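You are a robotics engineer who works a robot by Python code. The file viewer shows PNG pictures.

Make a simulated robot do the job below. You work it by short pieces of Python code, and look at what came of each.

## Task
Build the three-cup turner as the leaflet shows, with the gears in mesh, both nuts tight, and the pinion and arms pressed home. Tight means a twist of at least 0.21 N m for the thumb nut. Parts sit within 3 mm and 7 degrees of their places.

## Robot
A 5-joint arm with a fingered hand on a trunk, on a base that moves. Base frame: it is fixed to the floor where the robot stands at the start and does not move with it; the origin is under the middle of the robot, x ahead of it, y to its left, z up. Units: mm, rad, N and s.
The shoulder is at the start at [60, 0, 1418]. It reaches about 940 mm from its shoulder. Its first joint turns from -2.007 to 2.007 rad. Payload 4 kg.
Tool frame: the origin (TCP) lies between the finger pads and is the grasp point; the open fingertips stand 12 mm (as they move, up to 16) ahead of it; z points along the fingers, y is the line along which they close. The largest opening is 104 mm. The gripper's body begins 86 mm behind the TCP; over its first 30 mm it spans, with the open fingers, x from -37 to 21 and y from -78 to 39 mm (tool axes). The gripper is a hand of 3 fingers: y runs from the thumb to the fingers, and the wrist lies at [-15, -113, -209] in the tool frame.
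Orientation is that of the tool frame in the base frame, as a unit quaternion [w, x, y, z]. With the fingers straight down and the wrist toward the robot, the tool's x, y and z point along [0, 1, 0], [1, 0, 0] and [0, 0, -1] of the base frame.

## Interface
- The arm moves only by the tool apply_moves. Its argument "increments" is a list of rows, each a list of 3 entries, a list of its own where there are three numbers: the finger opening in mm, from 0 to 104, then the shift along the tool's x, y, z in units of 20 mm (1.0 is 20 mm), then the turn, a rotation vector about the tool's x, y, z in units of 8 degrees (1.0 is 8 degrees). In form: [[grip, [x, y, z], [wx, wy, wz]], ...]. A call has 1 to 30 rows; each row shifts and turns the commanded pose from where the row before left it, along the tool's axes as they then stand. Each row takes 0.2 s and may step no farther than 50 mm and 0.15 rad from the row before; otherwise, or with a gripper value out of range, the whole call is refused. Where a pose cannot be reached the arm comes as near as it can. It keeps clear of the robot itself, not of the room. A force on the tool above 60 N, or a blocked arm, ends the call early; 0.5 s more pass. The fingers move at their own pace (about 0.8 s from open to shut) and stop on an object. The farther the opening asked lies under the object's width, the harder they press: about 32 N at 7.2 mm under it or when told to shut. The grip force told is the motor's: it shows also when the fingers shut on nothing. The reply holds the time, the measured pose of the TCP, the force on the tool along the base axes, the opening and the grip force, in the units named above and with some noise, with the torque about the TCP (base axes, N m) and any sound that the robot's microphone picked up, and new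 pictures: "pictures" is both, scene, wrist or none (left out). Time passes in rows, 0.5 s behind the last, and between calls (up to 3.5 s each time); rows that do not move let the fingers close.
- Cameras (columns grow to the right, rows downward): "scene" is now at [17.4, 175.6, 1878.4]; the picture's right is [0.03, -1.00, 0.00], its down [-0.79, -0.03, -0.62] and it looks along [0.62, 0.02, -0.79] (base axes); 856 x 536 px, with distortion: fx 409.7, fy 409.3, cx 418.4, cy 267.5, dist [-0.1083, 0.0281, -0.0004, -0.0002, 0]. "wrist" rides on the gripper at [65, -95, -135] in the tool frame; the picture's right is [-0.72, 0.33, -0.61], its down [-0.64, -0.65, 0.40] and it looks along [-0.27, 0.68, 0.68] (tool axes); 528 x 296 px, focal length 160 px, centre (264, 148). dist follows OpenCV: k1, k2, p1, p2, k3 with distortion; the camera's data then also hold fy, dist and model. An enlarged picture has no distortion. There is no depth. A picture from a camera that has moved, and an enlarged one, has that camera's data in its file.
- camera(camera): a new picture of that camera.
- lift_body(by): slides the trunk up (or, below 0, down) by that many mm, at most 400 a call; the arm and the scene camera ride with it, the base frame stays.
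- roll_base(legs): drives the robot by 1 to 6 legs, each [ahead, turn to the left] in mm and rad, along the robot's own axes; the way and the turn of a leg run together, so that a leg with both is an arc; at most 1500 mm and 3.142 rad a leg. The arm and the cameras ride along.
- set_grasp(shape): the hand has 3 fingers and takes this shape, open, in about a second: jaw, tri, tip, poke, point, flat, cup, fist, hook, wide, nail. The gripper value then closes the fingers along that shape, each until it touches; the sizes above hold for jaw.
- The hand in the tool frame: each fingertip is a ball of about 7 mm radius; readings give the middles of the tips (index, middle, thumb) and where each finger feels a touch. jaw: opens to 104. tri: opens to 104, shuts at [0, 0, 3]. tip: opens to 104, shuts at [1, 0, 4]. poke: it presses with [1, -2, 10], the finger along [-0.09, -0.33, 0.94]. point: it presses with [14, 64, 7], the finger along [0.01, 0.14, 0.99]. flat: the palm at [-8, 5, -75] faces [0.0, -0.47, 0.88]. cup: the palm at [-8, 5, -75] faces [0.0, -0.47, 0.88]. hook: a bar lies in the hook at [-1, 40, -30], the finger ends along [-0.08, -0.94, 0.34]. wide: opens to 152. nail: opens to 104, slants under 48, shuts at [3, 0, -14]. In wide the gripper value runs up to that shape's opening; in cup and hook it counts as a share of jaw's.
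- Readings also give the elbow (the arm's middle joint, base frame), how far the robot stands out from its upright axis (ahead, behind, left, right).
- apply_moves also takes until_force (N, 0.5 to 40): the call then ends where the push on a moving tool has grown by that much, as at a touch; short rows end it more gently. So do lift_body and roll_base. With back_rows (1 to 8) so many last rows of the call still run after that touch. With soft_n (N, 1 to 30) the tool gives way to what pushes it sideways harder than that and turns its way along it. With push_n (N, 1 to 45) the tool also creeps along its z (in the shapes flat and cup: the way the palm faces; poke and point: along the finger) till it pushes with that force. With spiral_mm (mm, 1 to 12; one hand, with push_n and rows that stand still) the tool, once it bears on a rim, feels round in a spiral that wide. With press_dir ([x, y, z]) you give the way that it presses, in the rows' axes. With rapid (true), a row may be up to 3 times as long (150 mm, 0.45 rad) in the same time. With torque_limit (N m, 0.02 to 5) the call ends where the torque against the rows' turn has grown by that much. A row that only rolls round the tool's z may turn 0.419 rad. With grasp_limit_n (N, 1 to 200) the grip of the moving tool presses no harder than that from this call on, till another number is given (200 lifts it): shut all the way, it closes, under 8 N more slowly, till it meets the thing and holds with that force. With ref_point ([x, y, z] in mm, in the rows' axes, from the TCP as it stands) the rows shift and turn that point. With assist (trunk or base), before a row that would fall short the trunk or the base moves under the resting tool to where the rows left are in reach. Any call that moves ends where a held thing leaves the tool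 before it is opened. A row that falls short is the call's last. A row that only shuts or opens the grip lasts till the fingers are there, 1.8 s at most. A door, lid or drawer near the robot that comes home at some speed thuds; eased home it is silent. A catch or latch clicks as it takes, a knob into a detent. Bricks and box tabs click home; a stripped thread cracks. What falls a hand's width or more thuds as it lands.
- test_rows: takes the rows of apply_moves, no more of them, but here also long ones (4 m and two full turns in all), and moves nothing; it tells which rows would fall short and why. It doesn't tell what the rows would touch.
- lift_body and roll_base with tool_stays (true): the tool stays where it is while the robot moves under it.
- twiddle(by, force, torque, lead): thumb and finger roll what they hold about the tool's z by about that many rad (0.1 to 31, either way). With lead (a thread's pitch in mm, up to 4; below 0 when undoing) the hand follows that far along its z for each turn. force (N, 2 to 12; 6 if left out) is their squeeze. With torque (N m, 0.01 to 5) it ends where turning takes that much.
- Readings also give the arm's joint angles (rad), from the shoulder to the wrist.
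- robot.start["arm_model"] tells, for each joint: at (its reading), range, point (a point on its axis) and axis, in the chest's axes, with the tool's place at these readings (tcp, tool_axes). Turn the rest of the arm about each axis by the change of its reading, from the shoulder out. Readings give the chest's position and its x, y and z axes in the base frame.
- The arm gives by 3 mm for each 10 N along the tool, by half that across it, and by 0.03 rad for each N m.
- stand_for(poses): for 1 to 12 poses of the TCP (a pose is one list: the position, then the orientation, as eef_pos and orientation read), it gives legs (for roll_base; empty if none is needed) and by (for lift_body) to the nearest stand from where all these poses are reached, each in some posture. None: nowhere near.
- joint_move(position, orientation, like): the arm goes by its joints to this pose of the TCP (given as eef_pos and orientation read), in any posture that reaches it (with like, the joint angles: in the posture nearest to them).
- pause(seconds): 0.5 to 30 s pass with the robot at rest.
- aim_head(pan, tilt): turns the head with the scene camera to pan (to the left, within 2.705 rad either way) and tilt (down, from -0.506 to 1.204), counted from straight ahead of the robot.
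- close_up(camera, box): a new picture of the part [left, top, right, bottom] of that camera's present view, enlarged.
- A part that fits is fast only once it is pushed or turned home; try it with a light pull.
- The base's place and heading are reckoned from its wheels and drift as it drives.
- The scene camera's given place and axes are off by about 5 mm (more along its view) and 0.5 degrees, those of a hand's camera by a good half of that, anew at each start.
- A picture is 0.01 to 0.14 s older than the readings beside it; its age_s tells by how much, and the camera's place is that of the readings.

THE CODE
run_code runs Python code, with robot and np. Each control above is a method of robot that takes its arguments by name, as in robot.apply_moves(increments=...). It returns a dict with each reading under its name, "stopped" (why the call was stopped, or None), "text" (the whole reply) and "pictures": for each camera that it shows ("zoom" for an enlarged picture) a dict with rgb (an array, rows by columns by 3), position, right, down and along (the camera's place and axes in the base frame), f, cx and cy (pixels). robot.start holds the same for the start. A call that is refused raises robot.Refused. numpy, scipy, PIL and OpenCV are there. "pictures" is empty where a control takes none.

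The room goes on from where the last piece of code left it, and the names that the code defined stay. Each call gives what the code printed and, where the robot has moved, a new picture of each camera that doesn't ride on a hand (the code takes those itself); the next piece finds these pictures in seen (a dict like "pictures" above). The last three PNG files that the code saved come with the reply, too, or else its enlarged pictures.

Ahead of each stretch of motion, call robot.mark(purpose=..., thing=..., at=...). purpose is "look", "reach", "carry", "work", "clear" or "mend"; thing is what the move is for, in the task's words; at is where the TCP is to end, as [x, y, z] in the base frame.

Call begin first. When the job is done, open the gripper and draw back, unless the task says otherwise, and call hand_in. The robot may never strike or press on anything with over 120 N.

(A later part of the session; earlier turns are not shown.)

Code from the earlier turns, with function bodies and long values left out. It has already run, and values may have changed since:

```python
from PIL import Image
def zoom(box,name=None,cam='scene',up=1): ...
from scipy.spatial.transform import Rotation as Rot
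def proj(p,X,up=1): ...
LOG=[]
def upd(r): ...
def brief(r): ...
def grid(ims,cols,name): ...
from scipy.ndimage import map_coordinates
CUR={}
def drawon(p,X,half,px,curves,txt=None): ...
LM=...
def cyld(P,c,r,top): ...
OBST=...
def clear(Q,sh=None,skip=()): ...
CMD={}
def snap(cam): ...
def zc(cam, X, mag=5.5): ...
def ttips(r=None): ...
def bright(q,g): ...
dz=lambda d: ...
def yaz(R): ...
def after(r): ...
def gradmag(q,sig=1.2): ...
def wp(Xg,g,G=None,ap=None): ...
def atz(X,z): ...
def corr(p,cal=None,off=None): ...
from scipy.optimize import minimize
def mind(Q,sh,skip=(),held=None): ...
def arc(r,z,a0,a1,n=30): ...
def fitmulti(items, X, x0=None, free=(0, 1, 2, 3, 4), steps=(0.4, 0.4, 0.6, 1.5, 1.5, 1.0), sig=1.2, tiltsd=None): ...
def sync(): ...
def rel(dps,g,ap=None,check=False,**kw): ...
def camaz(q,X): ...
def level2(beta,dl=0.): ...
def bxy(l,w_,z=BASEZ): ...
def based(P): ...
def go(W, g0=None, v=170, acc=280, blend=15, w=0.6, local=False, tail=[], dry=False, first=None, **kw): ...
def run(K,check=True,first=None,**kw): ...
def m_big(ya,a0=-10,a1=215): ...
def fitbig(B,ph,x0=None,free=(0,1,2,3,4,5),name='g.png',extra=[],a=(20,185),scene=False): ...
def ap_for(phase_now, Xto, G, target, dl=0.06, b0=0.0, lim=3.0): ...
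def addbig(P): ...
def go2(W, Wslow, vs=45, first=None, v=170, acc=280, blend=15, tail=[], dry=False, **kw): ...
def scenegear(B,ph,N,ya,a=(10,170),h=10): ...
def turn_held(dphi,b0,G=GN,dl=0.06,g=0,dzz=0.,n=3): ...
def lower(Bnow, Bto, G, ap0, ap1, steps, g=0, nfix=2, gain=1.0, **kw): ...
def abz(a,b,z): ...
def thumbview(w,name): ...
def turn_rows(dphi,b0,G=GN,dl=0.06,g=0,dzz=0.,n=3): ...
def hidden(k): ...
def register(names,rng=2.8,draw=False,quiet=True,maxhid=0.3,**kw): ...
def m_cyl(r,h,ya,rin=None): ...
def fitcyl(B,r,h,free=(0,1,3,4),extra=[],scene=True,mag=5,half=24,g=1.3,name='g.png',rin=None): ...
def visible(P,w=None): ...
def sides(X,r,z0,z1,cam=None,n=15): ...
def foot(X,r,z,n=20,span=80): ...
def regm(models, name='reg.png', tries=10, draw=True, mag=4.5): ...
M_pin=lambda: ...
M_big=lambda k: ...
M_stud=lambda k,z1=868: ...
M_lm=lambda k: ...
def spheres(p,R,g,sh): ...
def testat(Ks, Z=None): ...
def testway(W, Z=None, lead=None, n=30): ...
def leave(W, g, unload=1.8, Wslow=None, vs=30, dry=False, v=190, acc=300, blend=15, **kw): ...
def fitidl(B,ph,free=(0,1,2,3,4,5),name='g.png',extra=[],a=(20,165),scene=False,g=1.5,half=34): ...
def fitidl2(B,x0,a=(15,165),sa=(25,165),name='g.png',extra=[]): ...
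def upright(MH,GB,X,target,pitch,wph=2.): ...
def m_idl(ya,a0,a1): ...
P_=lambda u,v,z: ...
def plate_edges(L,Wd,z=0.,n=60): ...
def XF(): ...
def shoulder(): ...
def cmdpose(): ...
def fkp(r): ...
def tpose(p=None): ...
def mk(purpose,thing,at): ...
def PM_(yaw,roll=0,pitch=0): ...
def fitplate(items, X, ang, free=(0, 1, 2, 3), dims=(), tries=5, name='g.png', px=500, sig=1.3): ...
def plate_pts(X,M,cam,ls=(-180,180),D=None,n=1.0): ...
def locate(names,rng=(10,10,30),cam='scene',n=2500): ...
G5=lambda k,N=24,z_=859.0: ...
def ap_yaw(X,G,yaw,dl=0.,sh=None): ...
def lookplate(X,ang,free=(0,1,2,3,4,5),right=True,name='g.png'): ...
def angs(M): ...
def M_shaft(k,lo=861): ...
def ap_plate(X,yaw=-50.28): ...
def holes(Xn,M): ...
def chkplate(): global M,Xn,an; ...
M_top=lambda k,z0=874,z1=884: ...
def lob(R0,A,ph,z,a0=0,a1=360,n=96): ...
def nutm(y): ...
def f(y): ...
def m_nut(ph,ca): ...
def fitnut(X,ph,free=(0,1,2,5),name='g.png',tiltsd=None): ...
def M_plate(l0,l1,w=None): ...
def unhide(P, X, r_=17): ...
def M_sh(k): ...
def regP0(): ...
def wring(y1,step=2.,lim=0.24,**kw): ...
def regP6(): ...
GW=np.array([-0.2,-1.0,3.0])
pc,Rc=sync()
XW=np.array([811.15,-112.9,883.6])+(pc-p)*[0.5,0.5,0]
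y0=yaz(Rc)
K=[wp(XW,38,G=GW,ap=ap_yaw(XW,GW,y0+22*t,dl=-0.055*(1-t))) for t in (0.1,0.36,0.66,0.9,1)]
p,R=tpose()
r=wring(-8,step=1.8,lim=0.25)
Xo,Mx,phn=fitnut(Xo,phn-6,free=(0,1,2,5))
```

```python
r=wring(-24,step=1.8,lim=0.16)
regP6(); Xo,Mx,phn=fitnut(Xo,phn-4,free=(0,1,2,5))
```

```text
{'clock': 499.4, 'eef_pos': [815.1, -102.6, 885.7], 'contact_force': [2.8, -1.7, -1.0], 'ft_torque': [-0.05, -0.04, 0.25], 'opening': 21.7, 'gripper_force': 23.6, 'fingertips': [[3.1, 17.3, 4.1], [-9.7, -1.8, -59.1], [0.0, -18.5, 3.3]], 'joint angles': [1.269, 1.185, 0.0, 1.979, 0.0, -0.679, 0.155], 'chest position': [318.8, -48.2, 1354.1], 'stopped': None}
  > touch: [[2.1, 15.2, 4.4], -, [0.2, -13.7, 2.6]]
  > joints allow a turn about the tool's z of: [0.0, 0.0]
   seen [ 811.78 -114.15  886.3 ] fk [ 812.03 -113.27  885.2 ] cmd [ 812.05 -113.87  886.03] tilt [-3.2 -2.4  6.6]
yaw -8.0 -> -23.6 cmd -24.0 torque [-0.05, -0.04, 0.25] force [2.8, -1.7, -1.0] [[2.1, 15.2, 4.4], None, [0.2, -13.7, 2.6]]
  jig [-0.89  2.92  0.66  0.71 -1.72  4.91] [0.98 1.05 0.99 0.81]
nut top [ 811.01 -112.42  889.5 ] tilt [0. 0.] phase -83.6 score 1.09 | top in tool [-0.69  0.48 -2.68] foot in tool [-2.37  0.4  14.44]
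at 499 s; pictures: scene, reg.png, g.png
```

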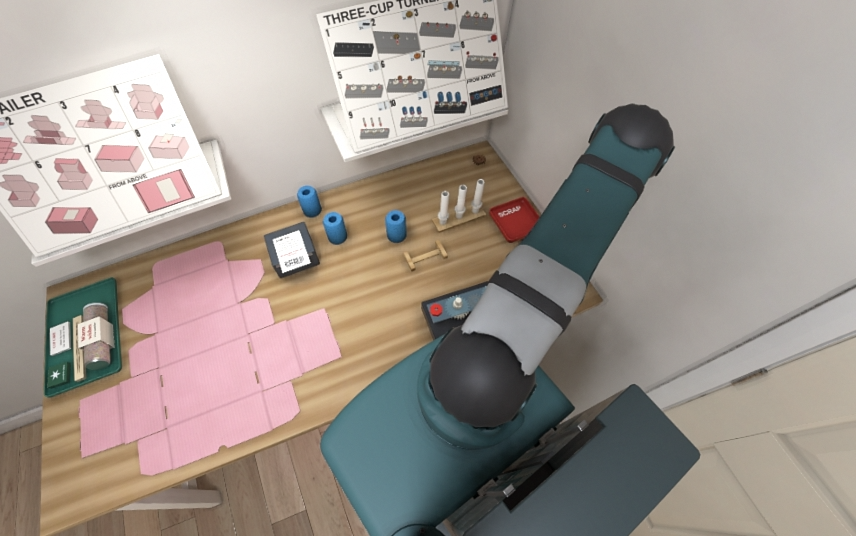

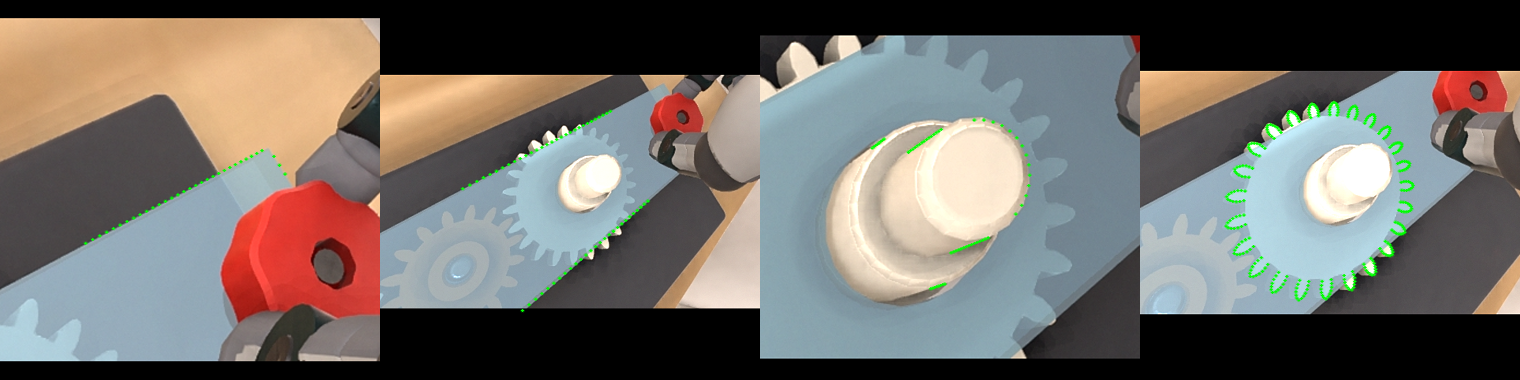

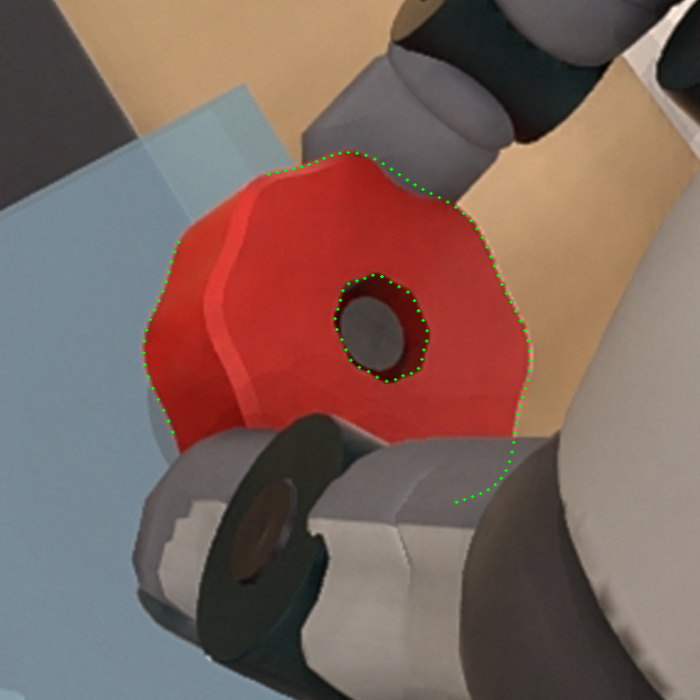

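```python
r=wring(-29,step=1.7,lim=0.08)
regP6(); Xo,Mx,phn=fitnut(Xo,phn-3,free=(0,1,2,5))
```

```text
{'clock': 500.3, 'eef_pos': [815.0, -102.7, 885.6], 'contact_force': [1.1, -2.4, -0.6], 'ft_torque': [-0.05, -0.07, 0.28], 'opening': 21.9, 'gripper_force': 23.6, 'fingertips': [[3.1, 17.3, 4.1], [-9.7, -1.8, -59.1], [1.2, -17.7, 3.3]], 'joint angles': [1.276, 1.192, 0.0, 1.986, 0.0, -0.702, 0.255], 'chest position': [318.8, -48.4, 1354.1], 'stopped': None}
  > touch: [[1.8, 14.4, 3.5], -, [2.2, -13.1, 2.7]]
  > joints allow a turn about the tool's z of: [0.0, 0.0]
   seen [ 811.83 -113.55  885.45] fk [ 811.44 -113.38  884.95] cmd [ 812.19 -114.1   885.89] tilt [-5.8 -0.9  7.4]
yaw -24.0 -> -28.6 cmd -29.0 torque [-0.05, -0.07, 0.28] force [1.1, -2.4, -0.6] [[1.8, 14.4, 3.5], None, [2.2, -13.1, 2.7]]
  jig [-1.13  2.32  1.68  0.68 -1.78  6.81] [0.98 1.08 0.99 0.8 ]
nut top [ 811.01 -112.47  889.59] tilt [0. 0.] phase -87.7 score 1.08 | top in tool [-0.41  0.72 -2.6 ] foot in tool [-3.12  0.64 14.38]
at 500 s; pictures: scene, reg.png, g.png
```

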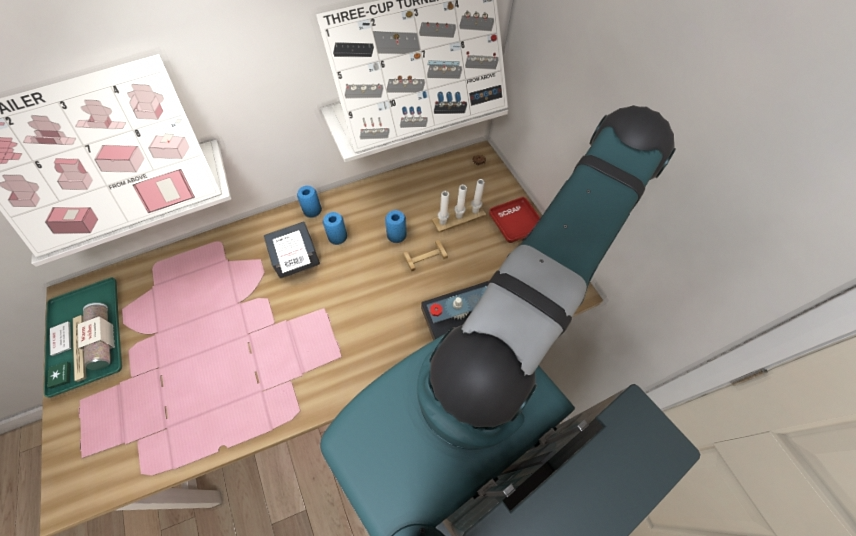

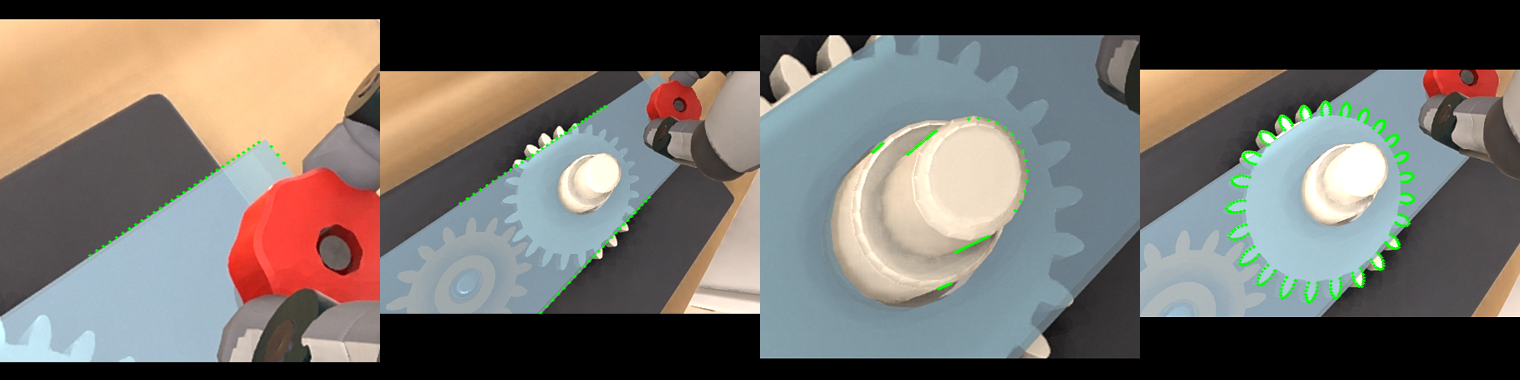

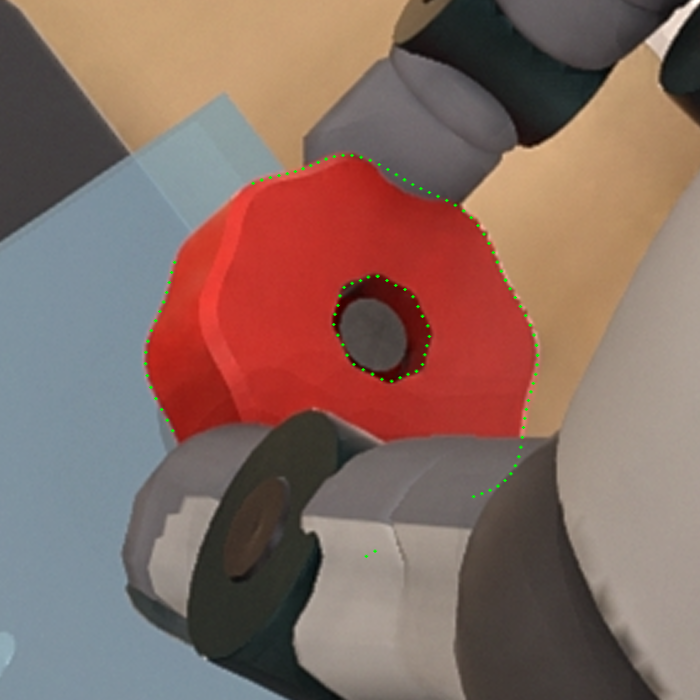

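```python
OBST['P6']=lambda Q,c=LM['P6'].copy():cyld(Q,c,15.4,889.6)
for l_ in LOG:
    if l_['clock']<75 and np.linalg.norm(l_['contact_force'])>4: print(l_['clock'],l_['shape'],l_['eef_pos'],l_['contact_force'],l_['opening'],l_['gripper_force'],(l_.get('stopped') or '')[:70],{k:v for k,v in l_.items() if k in('sound','sounds','heard')})
snap('scene'); z=zc('scene',atz(LM['arm2'],875),6); Image.fromarray(z['rgb']).save('s.png')
z=zoom([395,95,500,160],cam='scene'); Image.fromarray(z['rgb']).save('s2.png')
z=zoom([352,95,457,160],cam='scene'); Image.fromarray(z['rgb']).save('s3.png')
```

```text
19.5 tip [1100.0, 347.1, 816.9] [-0.2, -0.7, 5.3] 26.2 15.0  {}
38.7 nail [1062.6, 333.0, 794.6] [0.7, 1.2, 3.8] 47.2 0.2  {}
40.9 nail [1062.8, 332.3, 792.2] [-0.1, -1.7, 4.5] 26.0 10.0  {}
54.8 nail [675.3, -20.9, 840.5] [-4.5, 0.8, 13.9] 24.2 16.2  {}
58.7 nail [675.5, -20.2, 840.5] [-1.3, 3.7, 8.8] 23.9 16.2  {'heard': 'snap'}
at 500 s; pictures: s.png, s2.png, s3.png
```

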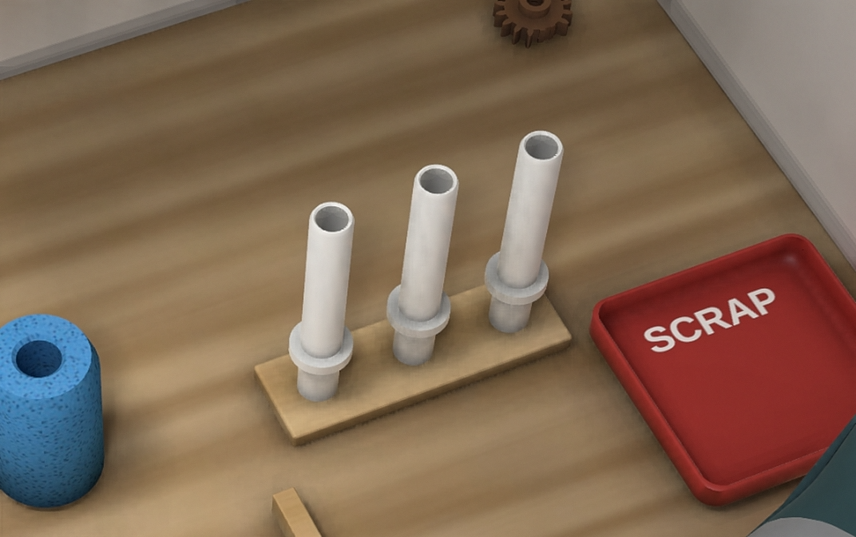

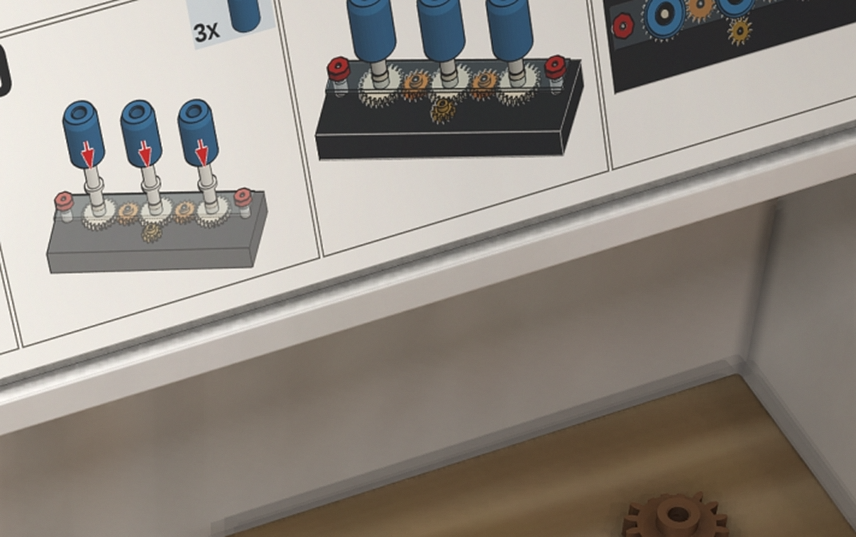

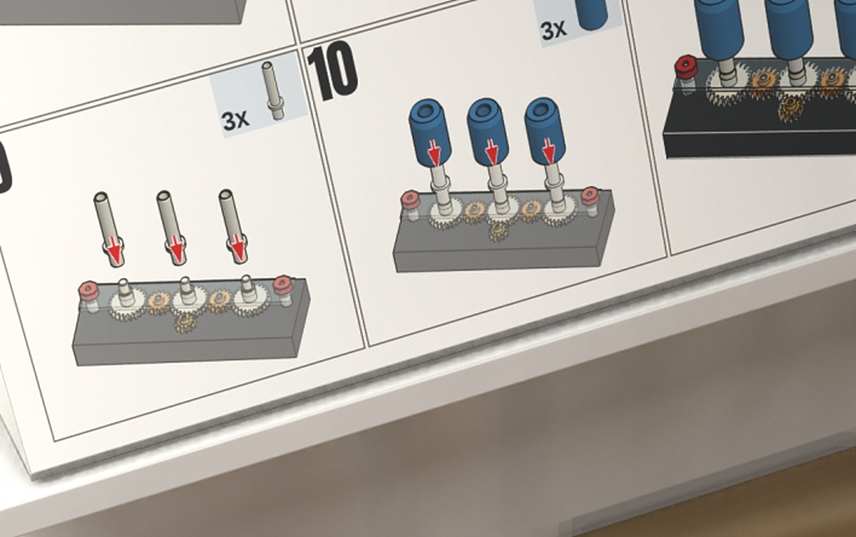

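```python
q=corr(zc('scene',atz(LM['arm2'],875),6)); G=gradmag(q,1.0); G=np.minimum(G/np.percentile(G,97),1.5)
def sc_(P): uv=proj(q,P); return map_coordinates(G,[uv[:,1],uv[:,0]],order=1).mean()
cur=[]
for k in('arm1','arm2','arm3'):
    X=atz(LM[k],0); ca=camaz(q,LM[k]); out=[k]
    s1=minimize(lambda y:-sc_(np.vstack([X+[y[0],y[1],0]+arc(y[2],940.4,ca+95,ca+265),X+[y[0],y[1],0]+arc(y[3],940.4,0,360),sides(X+[y[0],y[1],0],y[2],855,935,cam=q)])),[0,0,10,7.7],method='Nelder-Mead',options={'initial_simplex':np.vstack([[0,0,10,7.7],[0,0,10,7.7]+0.4*np.eye(4)])}); X=X+[s1.x[0],s1.x[1],0]; out.append(s1.x.round(2))
    zf=max(np.arange(800,816,0.2),key=lambda z_:sc_(X+arc(10,z_,ca-70,ca+70)))
    zt,rc=max(((z_,r_) for z_ in np.arange(838,852,0.25) for r_ in np.arange(13.5,17,0.2)),key=lambda t:sc_(np.vstack([X+arc(t[1],t[0],ca+80,ca+125),X+arc(t[1],t[0],ca-125,ca-80),X+arc(t[1],t[0],ca-70,ca+70)])))
    zb=max(np.arange(zt-10,zt-3,0.2),key=lambda z_:sc_(X+arc(rc,z_,ca-70,ca+70))); print(out,'foot',round(zf,1),'collar',round(zb,1),zt,round(rc,1))
    cur.append((np.vstack([X+arc(10,zf,ca-70,ca+70,12),X+arc(rc,zt,ca-125,ca+125,24),X+arc(rc,zb,ca-70,ca+70,12),X+arc(s1.x[2],940.4,0,360,20)]),(0,255,0)))
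grid([drawon(q,atz(LM['arm2'],872),95,900,cur)],1,'g.png')
```

```text
['arm1', array([ 0.13, -0.41, 10.44,  7.72])] foot 810.8 collar 841.9 847.25 16.1
['arm2', array([ 1.11,  0.37, 10.4 ,  7.68])] foot 811.0 collar 841.4 847.0 16.1
['arm3', array([ 0.17, -0.57, 10.44,  7.73])] foot 811.0 collar 841.7 847.25 16.1
at 500 s; pictures: g.png
```

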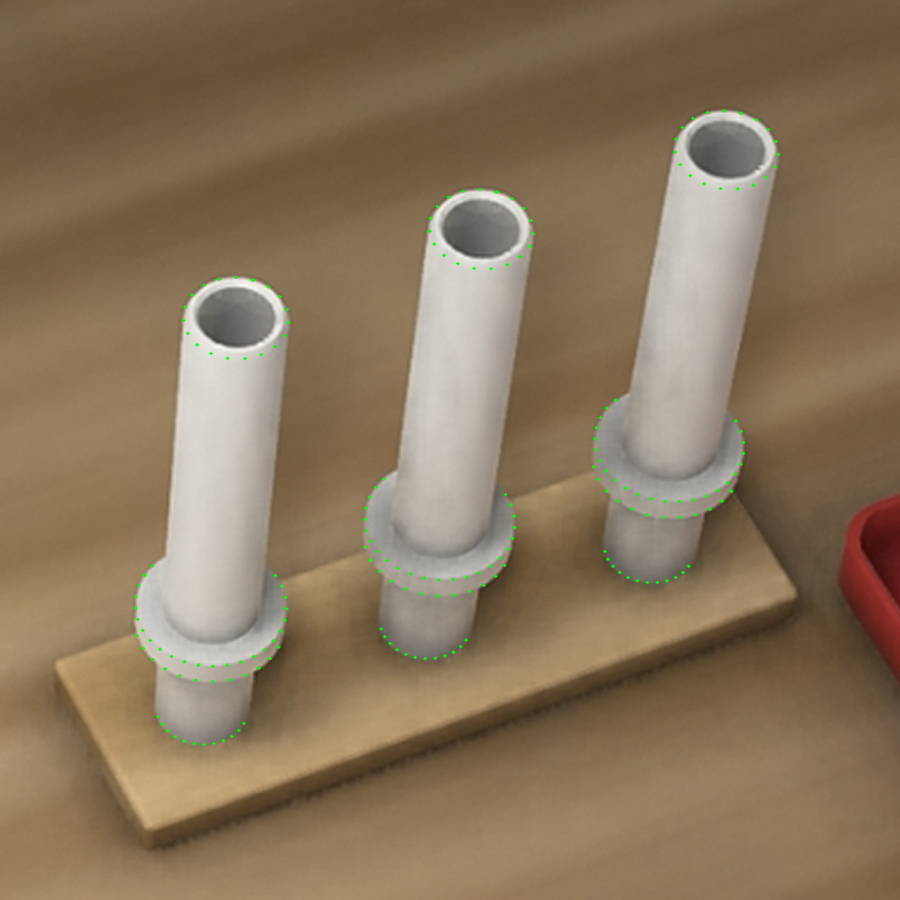

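```python
pc,Rc=sync(); mk('clear','thumb nut',pc+dz(120))
r=rel([[0,0,0]],42)
regP6(); Xo,Mx,phn=fitnut(Xo,phn,free=(0,1,2,5))
r=upd(robot.lift_body(by=120)); after(r); brief(r)
mk('reach','arm',atz(LM['arm3'],898))
r=upd(robot.set_grasp(shape='jaw')); CMD['g']=104; after(r); brief(r); print(shoulder(),sync()[0])
for l_ in LOG:
    if l_.get('shape')=='jaw' and l_['opening']<50: print(l_['clock'],l_['opening'],l_['gripper_force'],l_['fingertips'])
```

```text
{'clock': 502.0, 'eef_pos': [813.7, -103.9, 886.5], 'contact_force': [-0.6, -0.7, 0.3], 'ft_torque': [0.0, -0.03, -0.02], 'opening': 42.3, 'gripper_force': 0.1, 'fingertips': [[0.0, 27.5, 3.7], [-8.9, -4.4, -47.0], [0.3, -29.3, 3.1]], 'joint angles': [1.281, 1.19, 0.0, 1.986, 0.0, -0.7, 0.258], 'chest position': [319.1, -47.3, 1355.2], 'stopped': None}
  > mean force: [0.4, 0.0, -0.72]
  > joints allow a turn about the tool's z of: [0.0, 0.0]
  jig [ 0.03  2.57  0.5   0.48 -1.8   4.69] [0.97 1.04 0.96 0.81]
nut top [ 811.06 -112.44  889.69] tilt [0. 0.] phase -87.8 score 1.25 | top in tool [ 1.61  0.51 -2.2 ] foot in tool [-1.14  0.45 14.78]
{'clock': 504.1, 'eef_pos': [815.3, -104.8, 1006.5], 'contact_force': [-0.5, 0.0, -0.2], 'ft_torque': [0.0, -0.01, 0.02], 'opening': 42.3, 'gripper_force': 0.0, 'fingertips': [[0.0, 27.5, 3.7], [-8.9, -4.4, -47.0], [0.3, -29.3, 3.1]], 'joint angles': [1.281, 1.197, 0.0, 1.981, 0.0, -0.7, 0.258], 'chest position': [319.0, -47.6, 1475.8], 'stopped': None}
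{'clock': 505.0, 'eef_pos': [814.1, -104.1, 1006.0], 'contact_force': [1.1, 0.0, 0.0], 'ft_torque': [-0.01, 0.01, -0.01], 'opening': 93.7, 'gripper_force': 0.1, 'fingertips': [[6.1, 55.4, 3.8], [-11.6, 53.8, 3.4], [0.3, -58.6, 1.5]], 'joint angles': [1.279, 1.196, 0.0, 1.983, 0.0, -0.702, 0.258], 'chest position': [319.0, -47.6, 1475.8], 'stopped': None}
[ 350.337    2.595 1475.8  ] [ 813.267 -115.436 1005.965]
283.3 45.8 20.0 [[6.2, 27.3, 4.8], [-11.0, 30.0, 4.3], [0.5, -33.2, 2.2]]
285.6 40.1 20.2 [[5.9, 21.0, 3.4], [-11.2, 31.1, 4.4], [1.1, -27.3, 3.4]]
289.8 21.1 9.5 [[5.6, 13.0, 3.3], [-10.4, 15.2, 3.5], [0.1, -13.0, 1.0]]
291.1 10.0 9.8 [[5.5, 8.0, 2.9], [-10.9, 11.1, 3.0], [1.6, -7.5, 0.7]]
at 507 s; pictures: scene, reg.png, g.png
```

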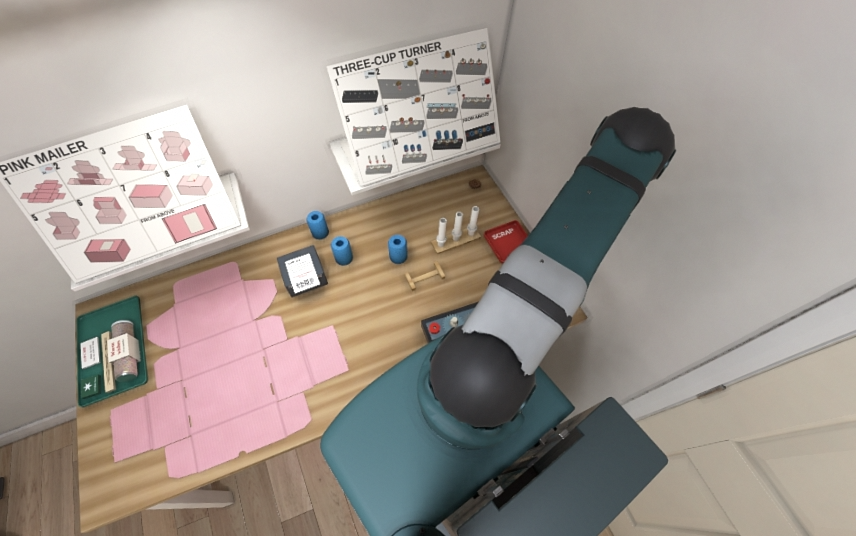

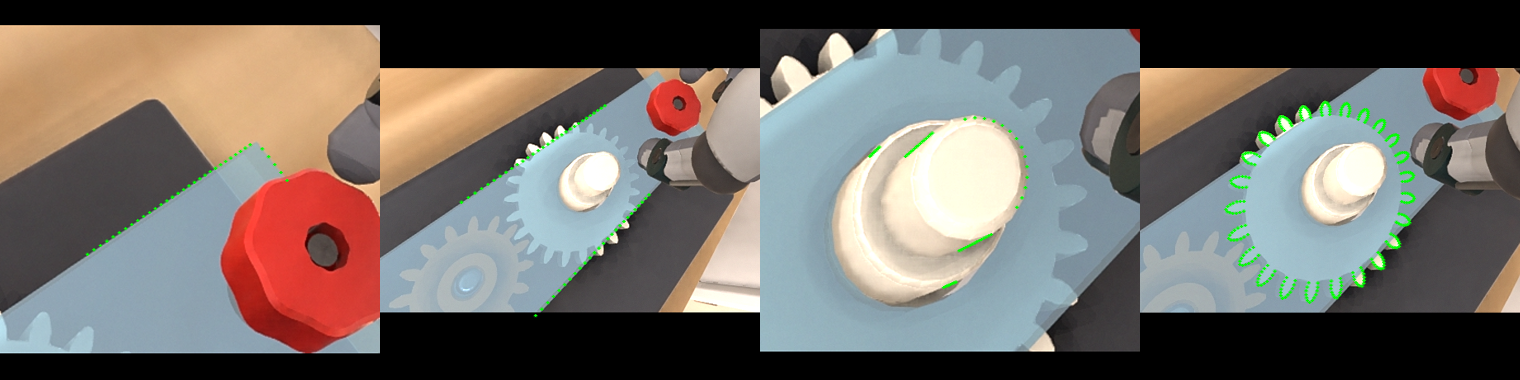

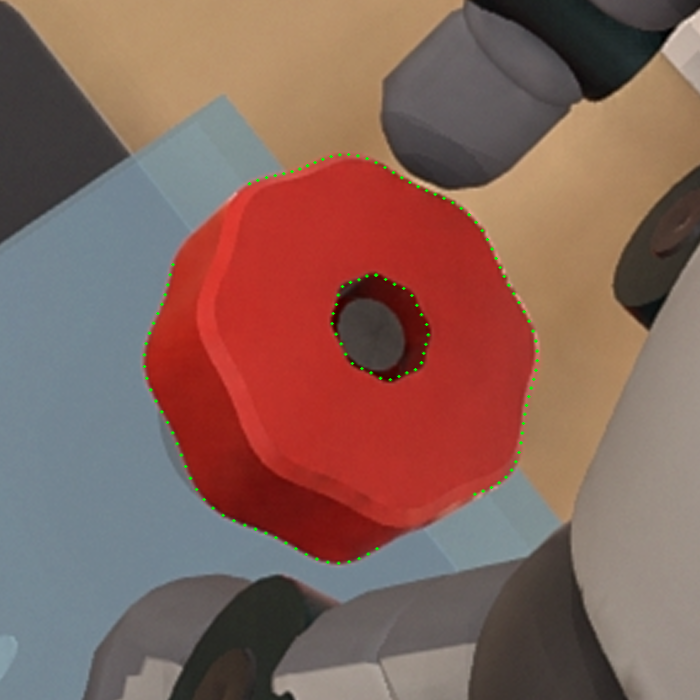

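```python
for k,d in (('arm1',(0.13,-0.41)),('arm2',(1.1,0.37)),('arm3',(0.17,-0.57))): LM[k]=LM[k]+[d[0]*0.7,d[1]*0.7,0]
GA=np.array([-1.8,0.8,3.3]); TJ=level2(0,0.045); XA_=atz(LM['arm3'],896)
W=[wp(atz(LM['arm3'],985)+[-30,-30,0],56,G=GA,ap=TJ),wp(atz(LM['arm3'],958),46,G=GA,ap=TJ),wp(XA_+dz(20),44,G=GA,ap=TJ)]
Q=go2(W,wp(XA_,40,G=GA,ap=TJ),vs=45,v=190,acc=300,blend=14,dry=True); print({k:v_ for k,v_ in zip(OBST,mind(Q,shoulder()).min(0).round(0).tolist()) if v_<40})
```

```text
16 ({'arm2': (22.4, 15, 23), 'arm3': (7.8, 15, 0)}, 446, 651)
every row is in reach
{'arm2': 22.0, 'arm3': 8.0}
at 511 s; pictures: scene
```

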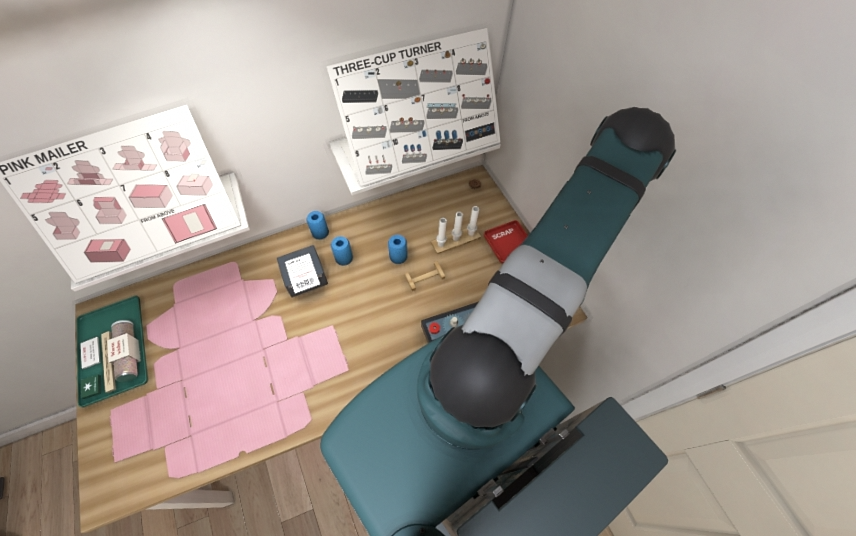

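```python
r=go2(W,wp(XA_,40,G=GA,ap=TJ),vs=45,v=190,acc=300,blend=14); TL=TJ; print(r.get('touch'))
Image.fromarray(CUR['wrist']['rgb']).resize((1056,592)).save('w.png')
def unfinger(P,rr=0):
    c=corr(CUR['wrist'])['position']; p,R=tpose(); tp=ttips(); keep=np.ones(len(P),bool); L=np.linalg.norm(P-c,axis=1); u=(P-c)/L[:,None]
    for t_,e_ in((tp[0],[0,18,-20]),(tp[2],[0,-20,-16])):
        for s_ in np.linspace(0,1.6,8):
            b=t_+R@np.array(e_)*s_; a_=u@(b-c); d=np.linalg.norm(b-c-u*a_[:,None],axis=1); keep&=~((d<9+2.5*s_+rr)&(a_<L))
    uv=proj(corr(CUR['wrist']),P); keep&=(uv[:,0]<272)|(uv[:,1]<128)
    return keep
def m_tube(X,cam):
    d=cam[:2]-X[:2]; ca=np.degrees(np.arctan2(d[1],d[0])); e=np.degrees(np.arccos(10.25/np.linalg.norm(d)))
    S=lambda z0,z1,n:np.array([[10.25*np.cos(np.radians(ca+s_*e)),10.25*np.sin(np.radians(ca+s_*e)),z_] for s_ in(-1,1) for z_ in np.linspace(z0,z1,n)])
    return np.vstack([arc(10.1,0.5,ca-75,ca+75,30),S(1,14,10),arc(16.1,31.2,ca-75,ca+75,24),arc(16.1,36.4,ca+85,ca+130,10),arc(16.1,36.4,ca-130,ca-85,10),S(42,112,36)])
def fittube(B,Mx=np.eye(3),free=(0,1,3,4),name='g.png',extra=None,px=900):
    # B: foot's centre
    q=corr(zc('wrist',B+Mx@[0,0,42],4.2)); m=m_tube(B,q['position']); k=unfinger(B+m@Mx.T); rv=np.degrees(Rot.from_matrix(Mx).as_rotvec())
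    x,Ps,sc=fitmulti([(q,lambda d:m[k])],B,x0=[0,0,0,rv[0],rv[1],0],free=free,steps=(0.6,0.6,0.6,0.5,0.5,1))
    Bo=B+x[:3]; Mo=Rot.from_rotvec(np.radians([x[3],x[4],0])).as_matrix(); p,R=tpose(); ax=R.T@Mo[:,2]; f_=R.T@(Bo-p)
    print('tube foot',Bo.round(2),'tilt',x[3:5].round(2),'score',round(sc,2),'| foot in tool',f_.round(2),'axis at the tips',(f_+ax*(3.3-f_[2])/ax[2]).round(2))
    grid([drawon(bright(q,1.0),B+Mx@[0,0,42],52,px,[(Ps[0],(0,255,0))]+(extra or []))],1,name); return Bo,Mo
Bo,Mo=fittube(atz(LM['arm3'],810.6))
```

```text
16 ({'arm2': (22.4, 15, 23), 'arm3': (7.8, 15, 0)}, 446, 651)
{'clock': 518.6, 'eef_pos': [989.0, 150.1, 897.6], 'contact_force': [0.1, 0.2, 0.5], 'ft_torque': [0.02, -0.01, 0.04], 'opening': 40.7, 'gripper_force': 0.0, 'fingertips': [[6.0, 27.1, 4.6], [-10.7, 28.2, 3.7], [0.2, -27.9, 2.9]], 'joint angles': [0.801, 1.693, 0.0, 0.956, 0.0, -0.197, 0.002], 'chest position': [319.0, -47.5, 1475.8], 'stopped': None}
  > joints allow a turn about the tool's z of: [0.0, 0.0]
   seen [989.18 134.93 898.49] fk [992.4  135.35 898.34] cmd [994.04 134.96 899.26] tilt [-0.3  3.1 -0.3]
None
tube foot [993.76 133.68 810.6 ] tilt [-0.25 -0.39] score 1.03 | foot in tool [-2.08  0.6  87.99] axis at the tips [-1.59  3.65  3.3 ]
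at 519 s; pictures: scene, w.png, g.png
```

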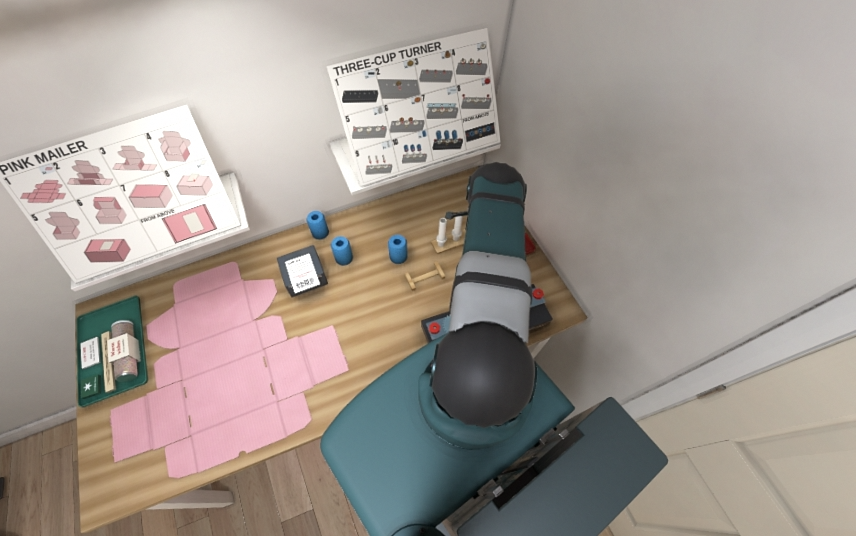

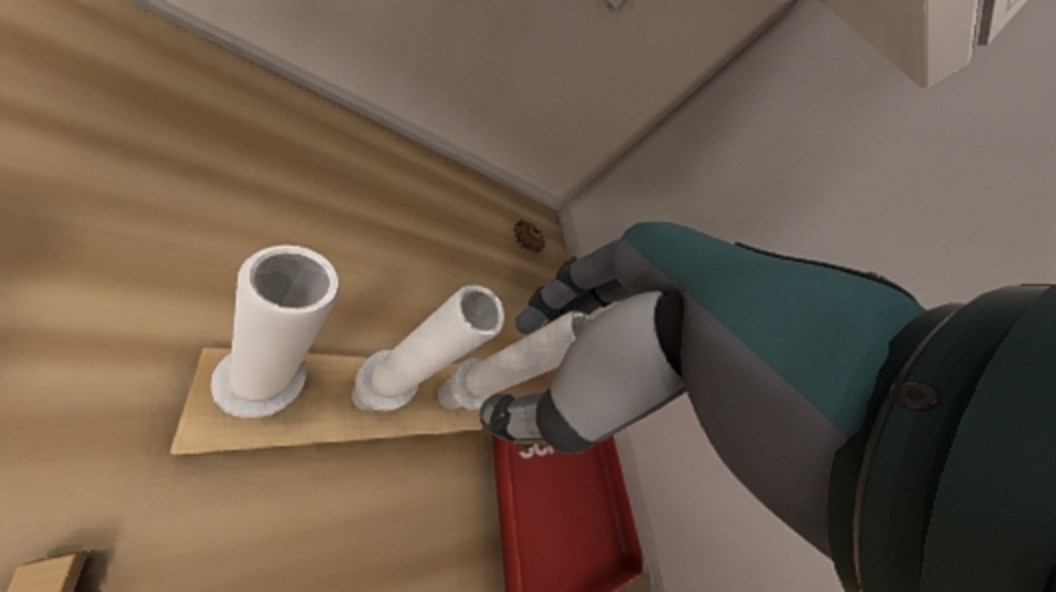

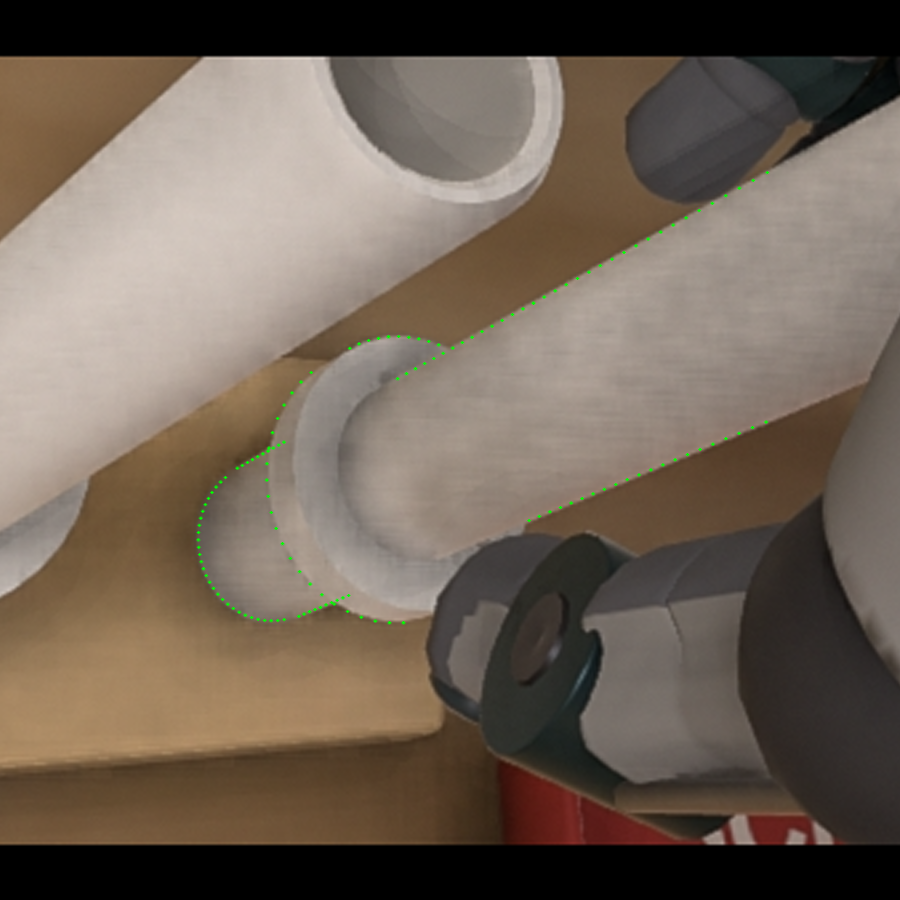

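```python
p,R=tpose(); d=R[:,1]*2.4; d[2]=0
r=rel([d*0.6,d*0.4,[0,0,0]],[36,30,0],grasp_limit_n=16); print(r.get('touch'))
Bo,Mo=fittube(Bo,Mo)
```

```text
{'clock': 520.6, 'eef_pos': [992.6, 150.4, 898.6], 'contact_force': [-0.1, 0.2, 0.2], 'ft_torque': [-0.04, -0.02, 0.01], 'opening': 14.9, 'gripper_force': 11.3, 'fingertips': [[5.9, 13.1, 2.7], [-11.3, 11.3, 3.8], [0.5, -13.9, 3.8]], 'joint angles': [0.801, 1.7, 0.0, 0.937, 0.0, -0.185, 0.002], 'chest position': [319.0, -47.5, 1475.7], 'stopped': None}
  > touch: [[4.5, 8.3, 3.1], [-8.8, 9.0, 3.5], [-1.3, -10.5, 2.9]]
  > joints allow a turn about the tool's z of: [0.0, 0.0]
   seen [994.63 133.86 899.47] fk [995.32 135.88 898.4 ] cmd [994.02 135.98 899.15] tilt [ 0.3  1.1 -1.1]
[[4.5, 8.3, 3.1], [-8.8, 9.0, 3.5], [-1.3, -10.5, 2.9]]
tube foot [994.56 133.19 810.6 ] tilt [0.75 0.11] score 0.91 | foot in tool [-0.69 -4.09 88.78] axis at the tips [-1.78 -0.37  3.3 ]
at 521 s; pictures: scene, g.png
```

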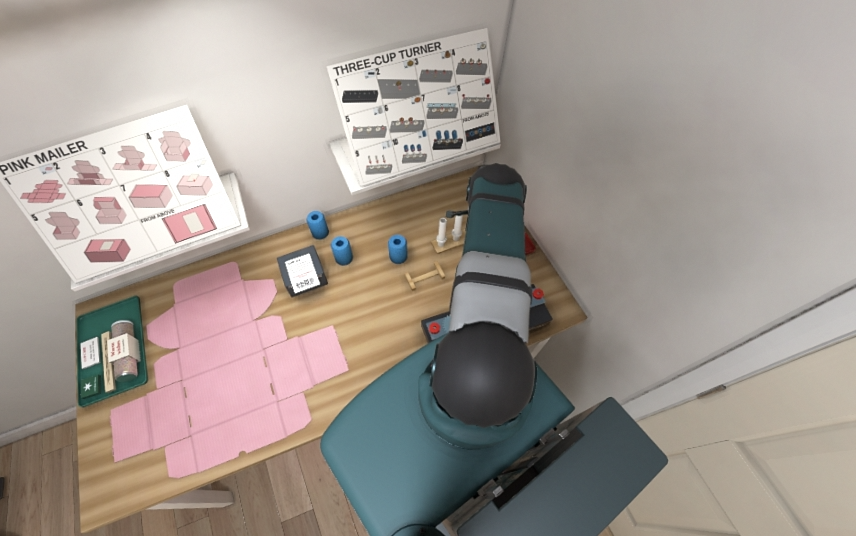

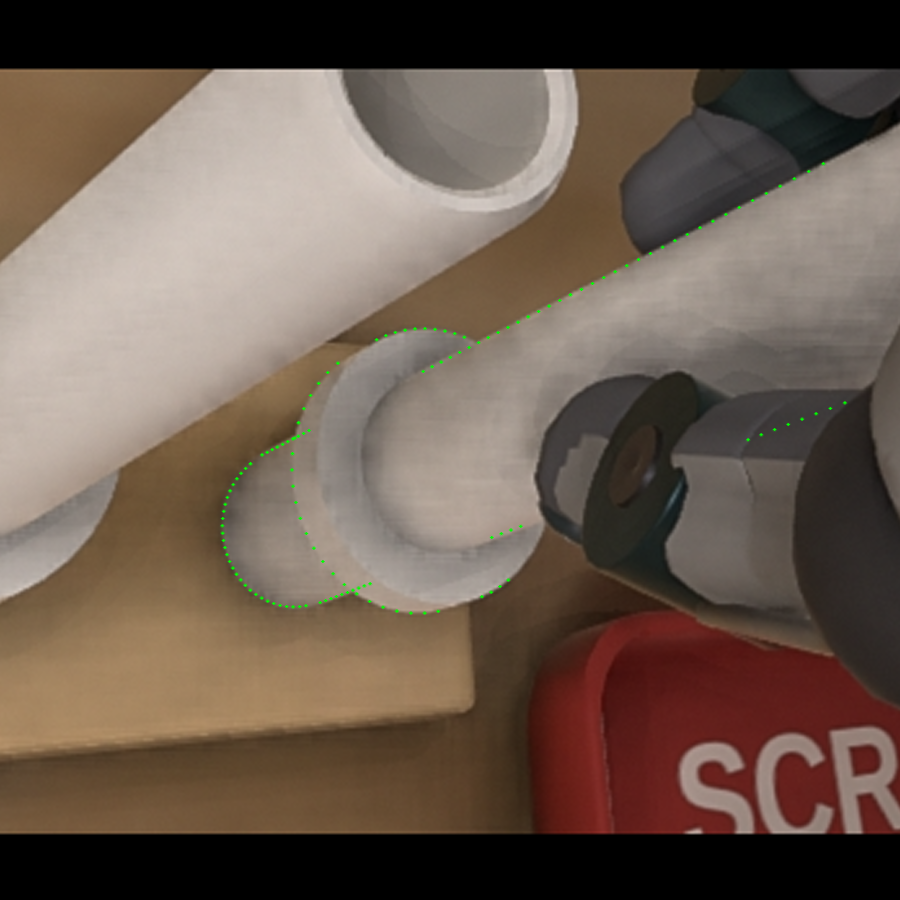

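```python
mk('carry','arm',atz(LM['P5'],972))
r=rel([[0,0,5]]*9,0,until_force=5); print(r.get('touch'))
p,R=tpose(); Bo,Mo=fittube(p+R@[-0.69,-4.09,88.78],Mo,free=(0,1,2,3,4))
```

```text
{'clock': 522.9, 'eef_pos': [991.4, 150.6, 943.5], 'contact_force': [1.0, -1.1, 0.1], 'ft_torque': [-0.02, -0.01, 0.02], 'opening': 14.6, 'gripper_force': 11.4, 'fingertips': [[5.9, 13.1, 2.7], [-11.3, 11.3, 3.8], [0.5, -13.9, 3.8]], 'joint angles': [0.801, 1.548, 0.0, 1.122, 0.0, -0.216, 0.0], 'chest position': [319.0, -47.5, 1475.7], 'stopped': None}
  > touch: [[3.4, 8.4, 3.2], [-8.1, 9.2, 3.7], [-1.2, -9.7, 2.9]]
  > joints allow a turn about the tool's z of: [0.0, 0.0]
   seen [992.96 135.63 943.58] fk [993.59 135.49 942.67] cmd [994.08 136.   944.19] tilt [-0.5  1.3 -0.7]
[[3.4, 8.4, 3.2], [-8.1, 9.2, 3.7], [-1.2, -9.7, 2.9]]
tube foot [992.18 135.55 855.33] tilt [1.23 0.67] score 1.04 | foot in tool [ 0.09 -4.62 88.14] axis at the tips [-1.91 -0.26  3.3 ]
at 523 s; pictures: scene, g.png
```

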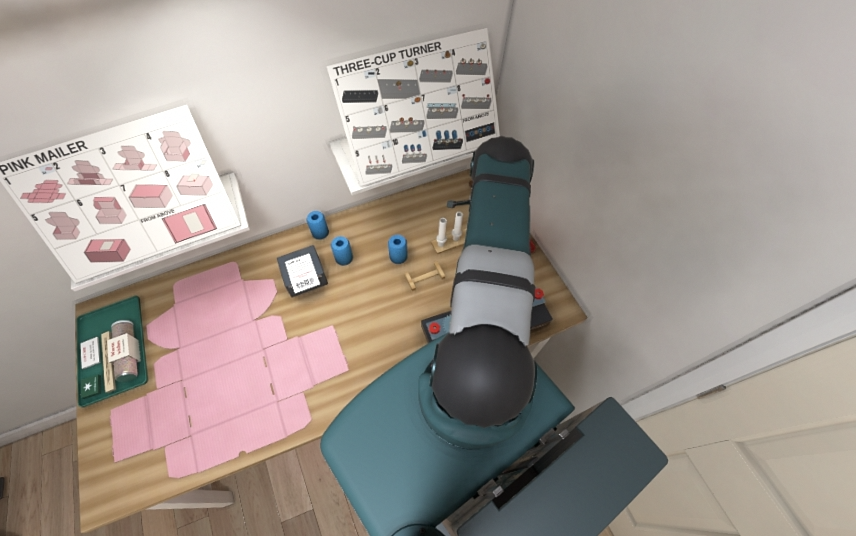

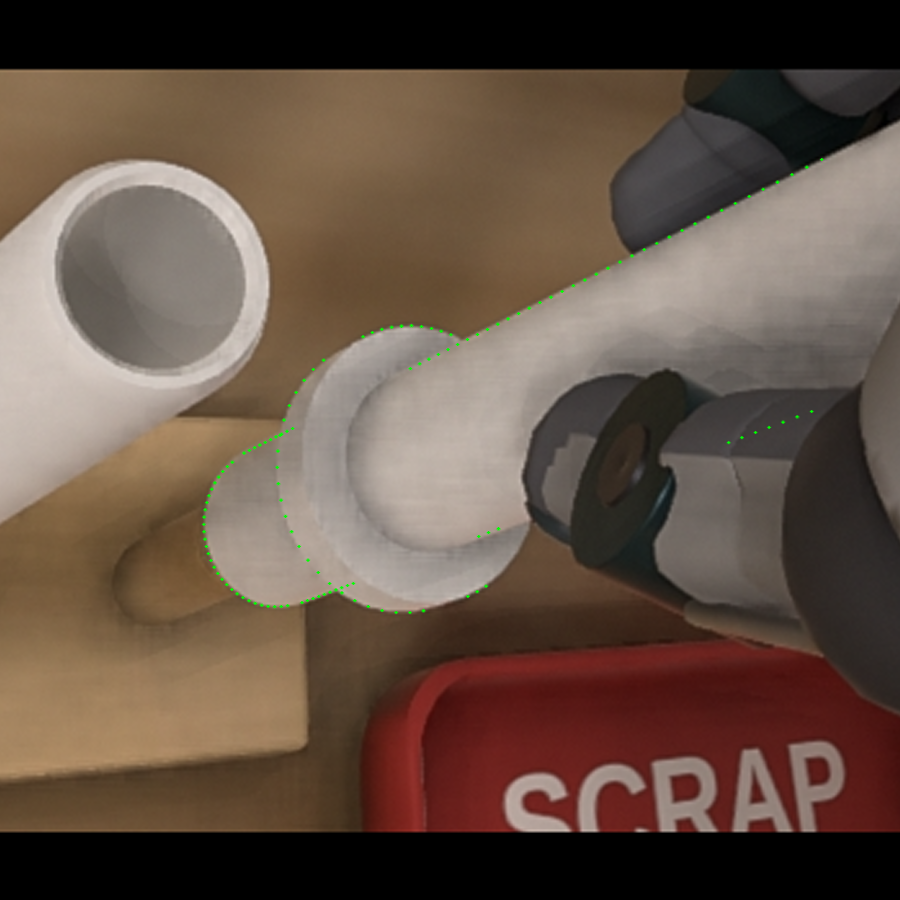

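```python
pc,Rc=sync(); r=go([list(pc+dz(32))+list(TJ)+[0]],v=70,acc=200); print(r.get('touch'))
p,R=tpose(); X=atz(LM['arm3'],0); Bo,Mo=fittube(p+R@[0.09,-4.62,88.14],Mo,free=(0,1,2,3,4))
q=corr(zc('wrist',atz(LM['arm3'],850),5.5)); grid([drawon(q,atz(LM['arm3'],850),50,800,[(X+arc(7,z_,0,360,16),(0,255,0)) for z_ in(810.6,830,850,870)])],1,'w.png')
```

```text
5 ({'shelf': (44.3, 4, 9), 'arm2': (25.7, 0, 16), 'arm3': (-3.3, 0, 0)}, 610, 625)
{'clock': 524.3, 'eef_pos': [991.4, 149.8, 976.2], 'contact_force': [0.5, -0.4, -1.0], 'ft_torque': [-0.03, 0.01, -0.01], 'opening': 14.6, 'gripper_force': 11.4, 'fingertips': [[5.9, 13.1, 2.7], [-11.3, 11.3, 3.8], [0.5, -13.9, 3.8]], 'joint angles': [0.801, 1.45, 0.0, 1.225, 0.0, -0.223, 0.002], 'chest position': [319.0, -47.5, 1475.8], 'stopped': None}
  > touch: [[3.8, 8.1, 2.9], [-8.2, 9.2, 4.0], [-0.8, -9.2, 3.1]]
  > joints allow a turn about the tool's z of: [0.0, 0.0]
   seen [992.76 133.92 975.44] fk [993.79 135.59 975.54] cmd [993.75 135.93 976.19] tilt [ 1.1  2.9 -1.8]
[[3.8, 8.1, 2.9], [-8.2, 9.2, 4.0], [-0.8, -9.2, 3.1]]
tube foot [991.94 133.97 887.17] tilt [1.28 0.62] score 1.11 | foot in tool [ 0.06 -4.54 88.16] axis at the tips [-1.84 -0.38  3.3 ]
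at 524 s; pictures: scene, g.png, w.png
```

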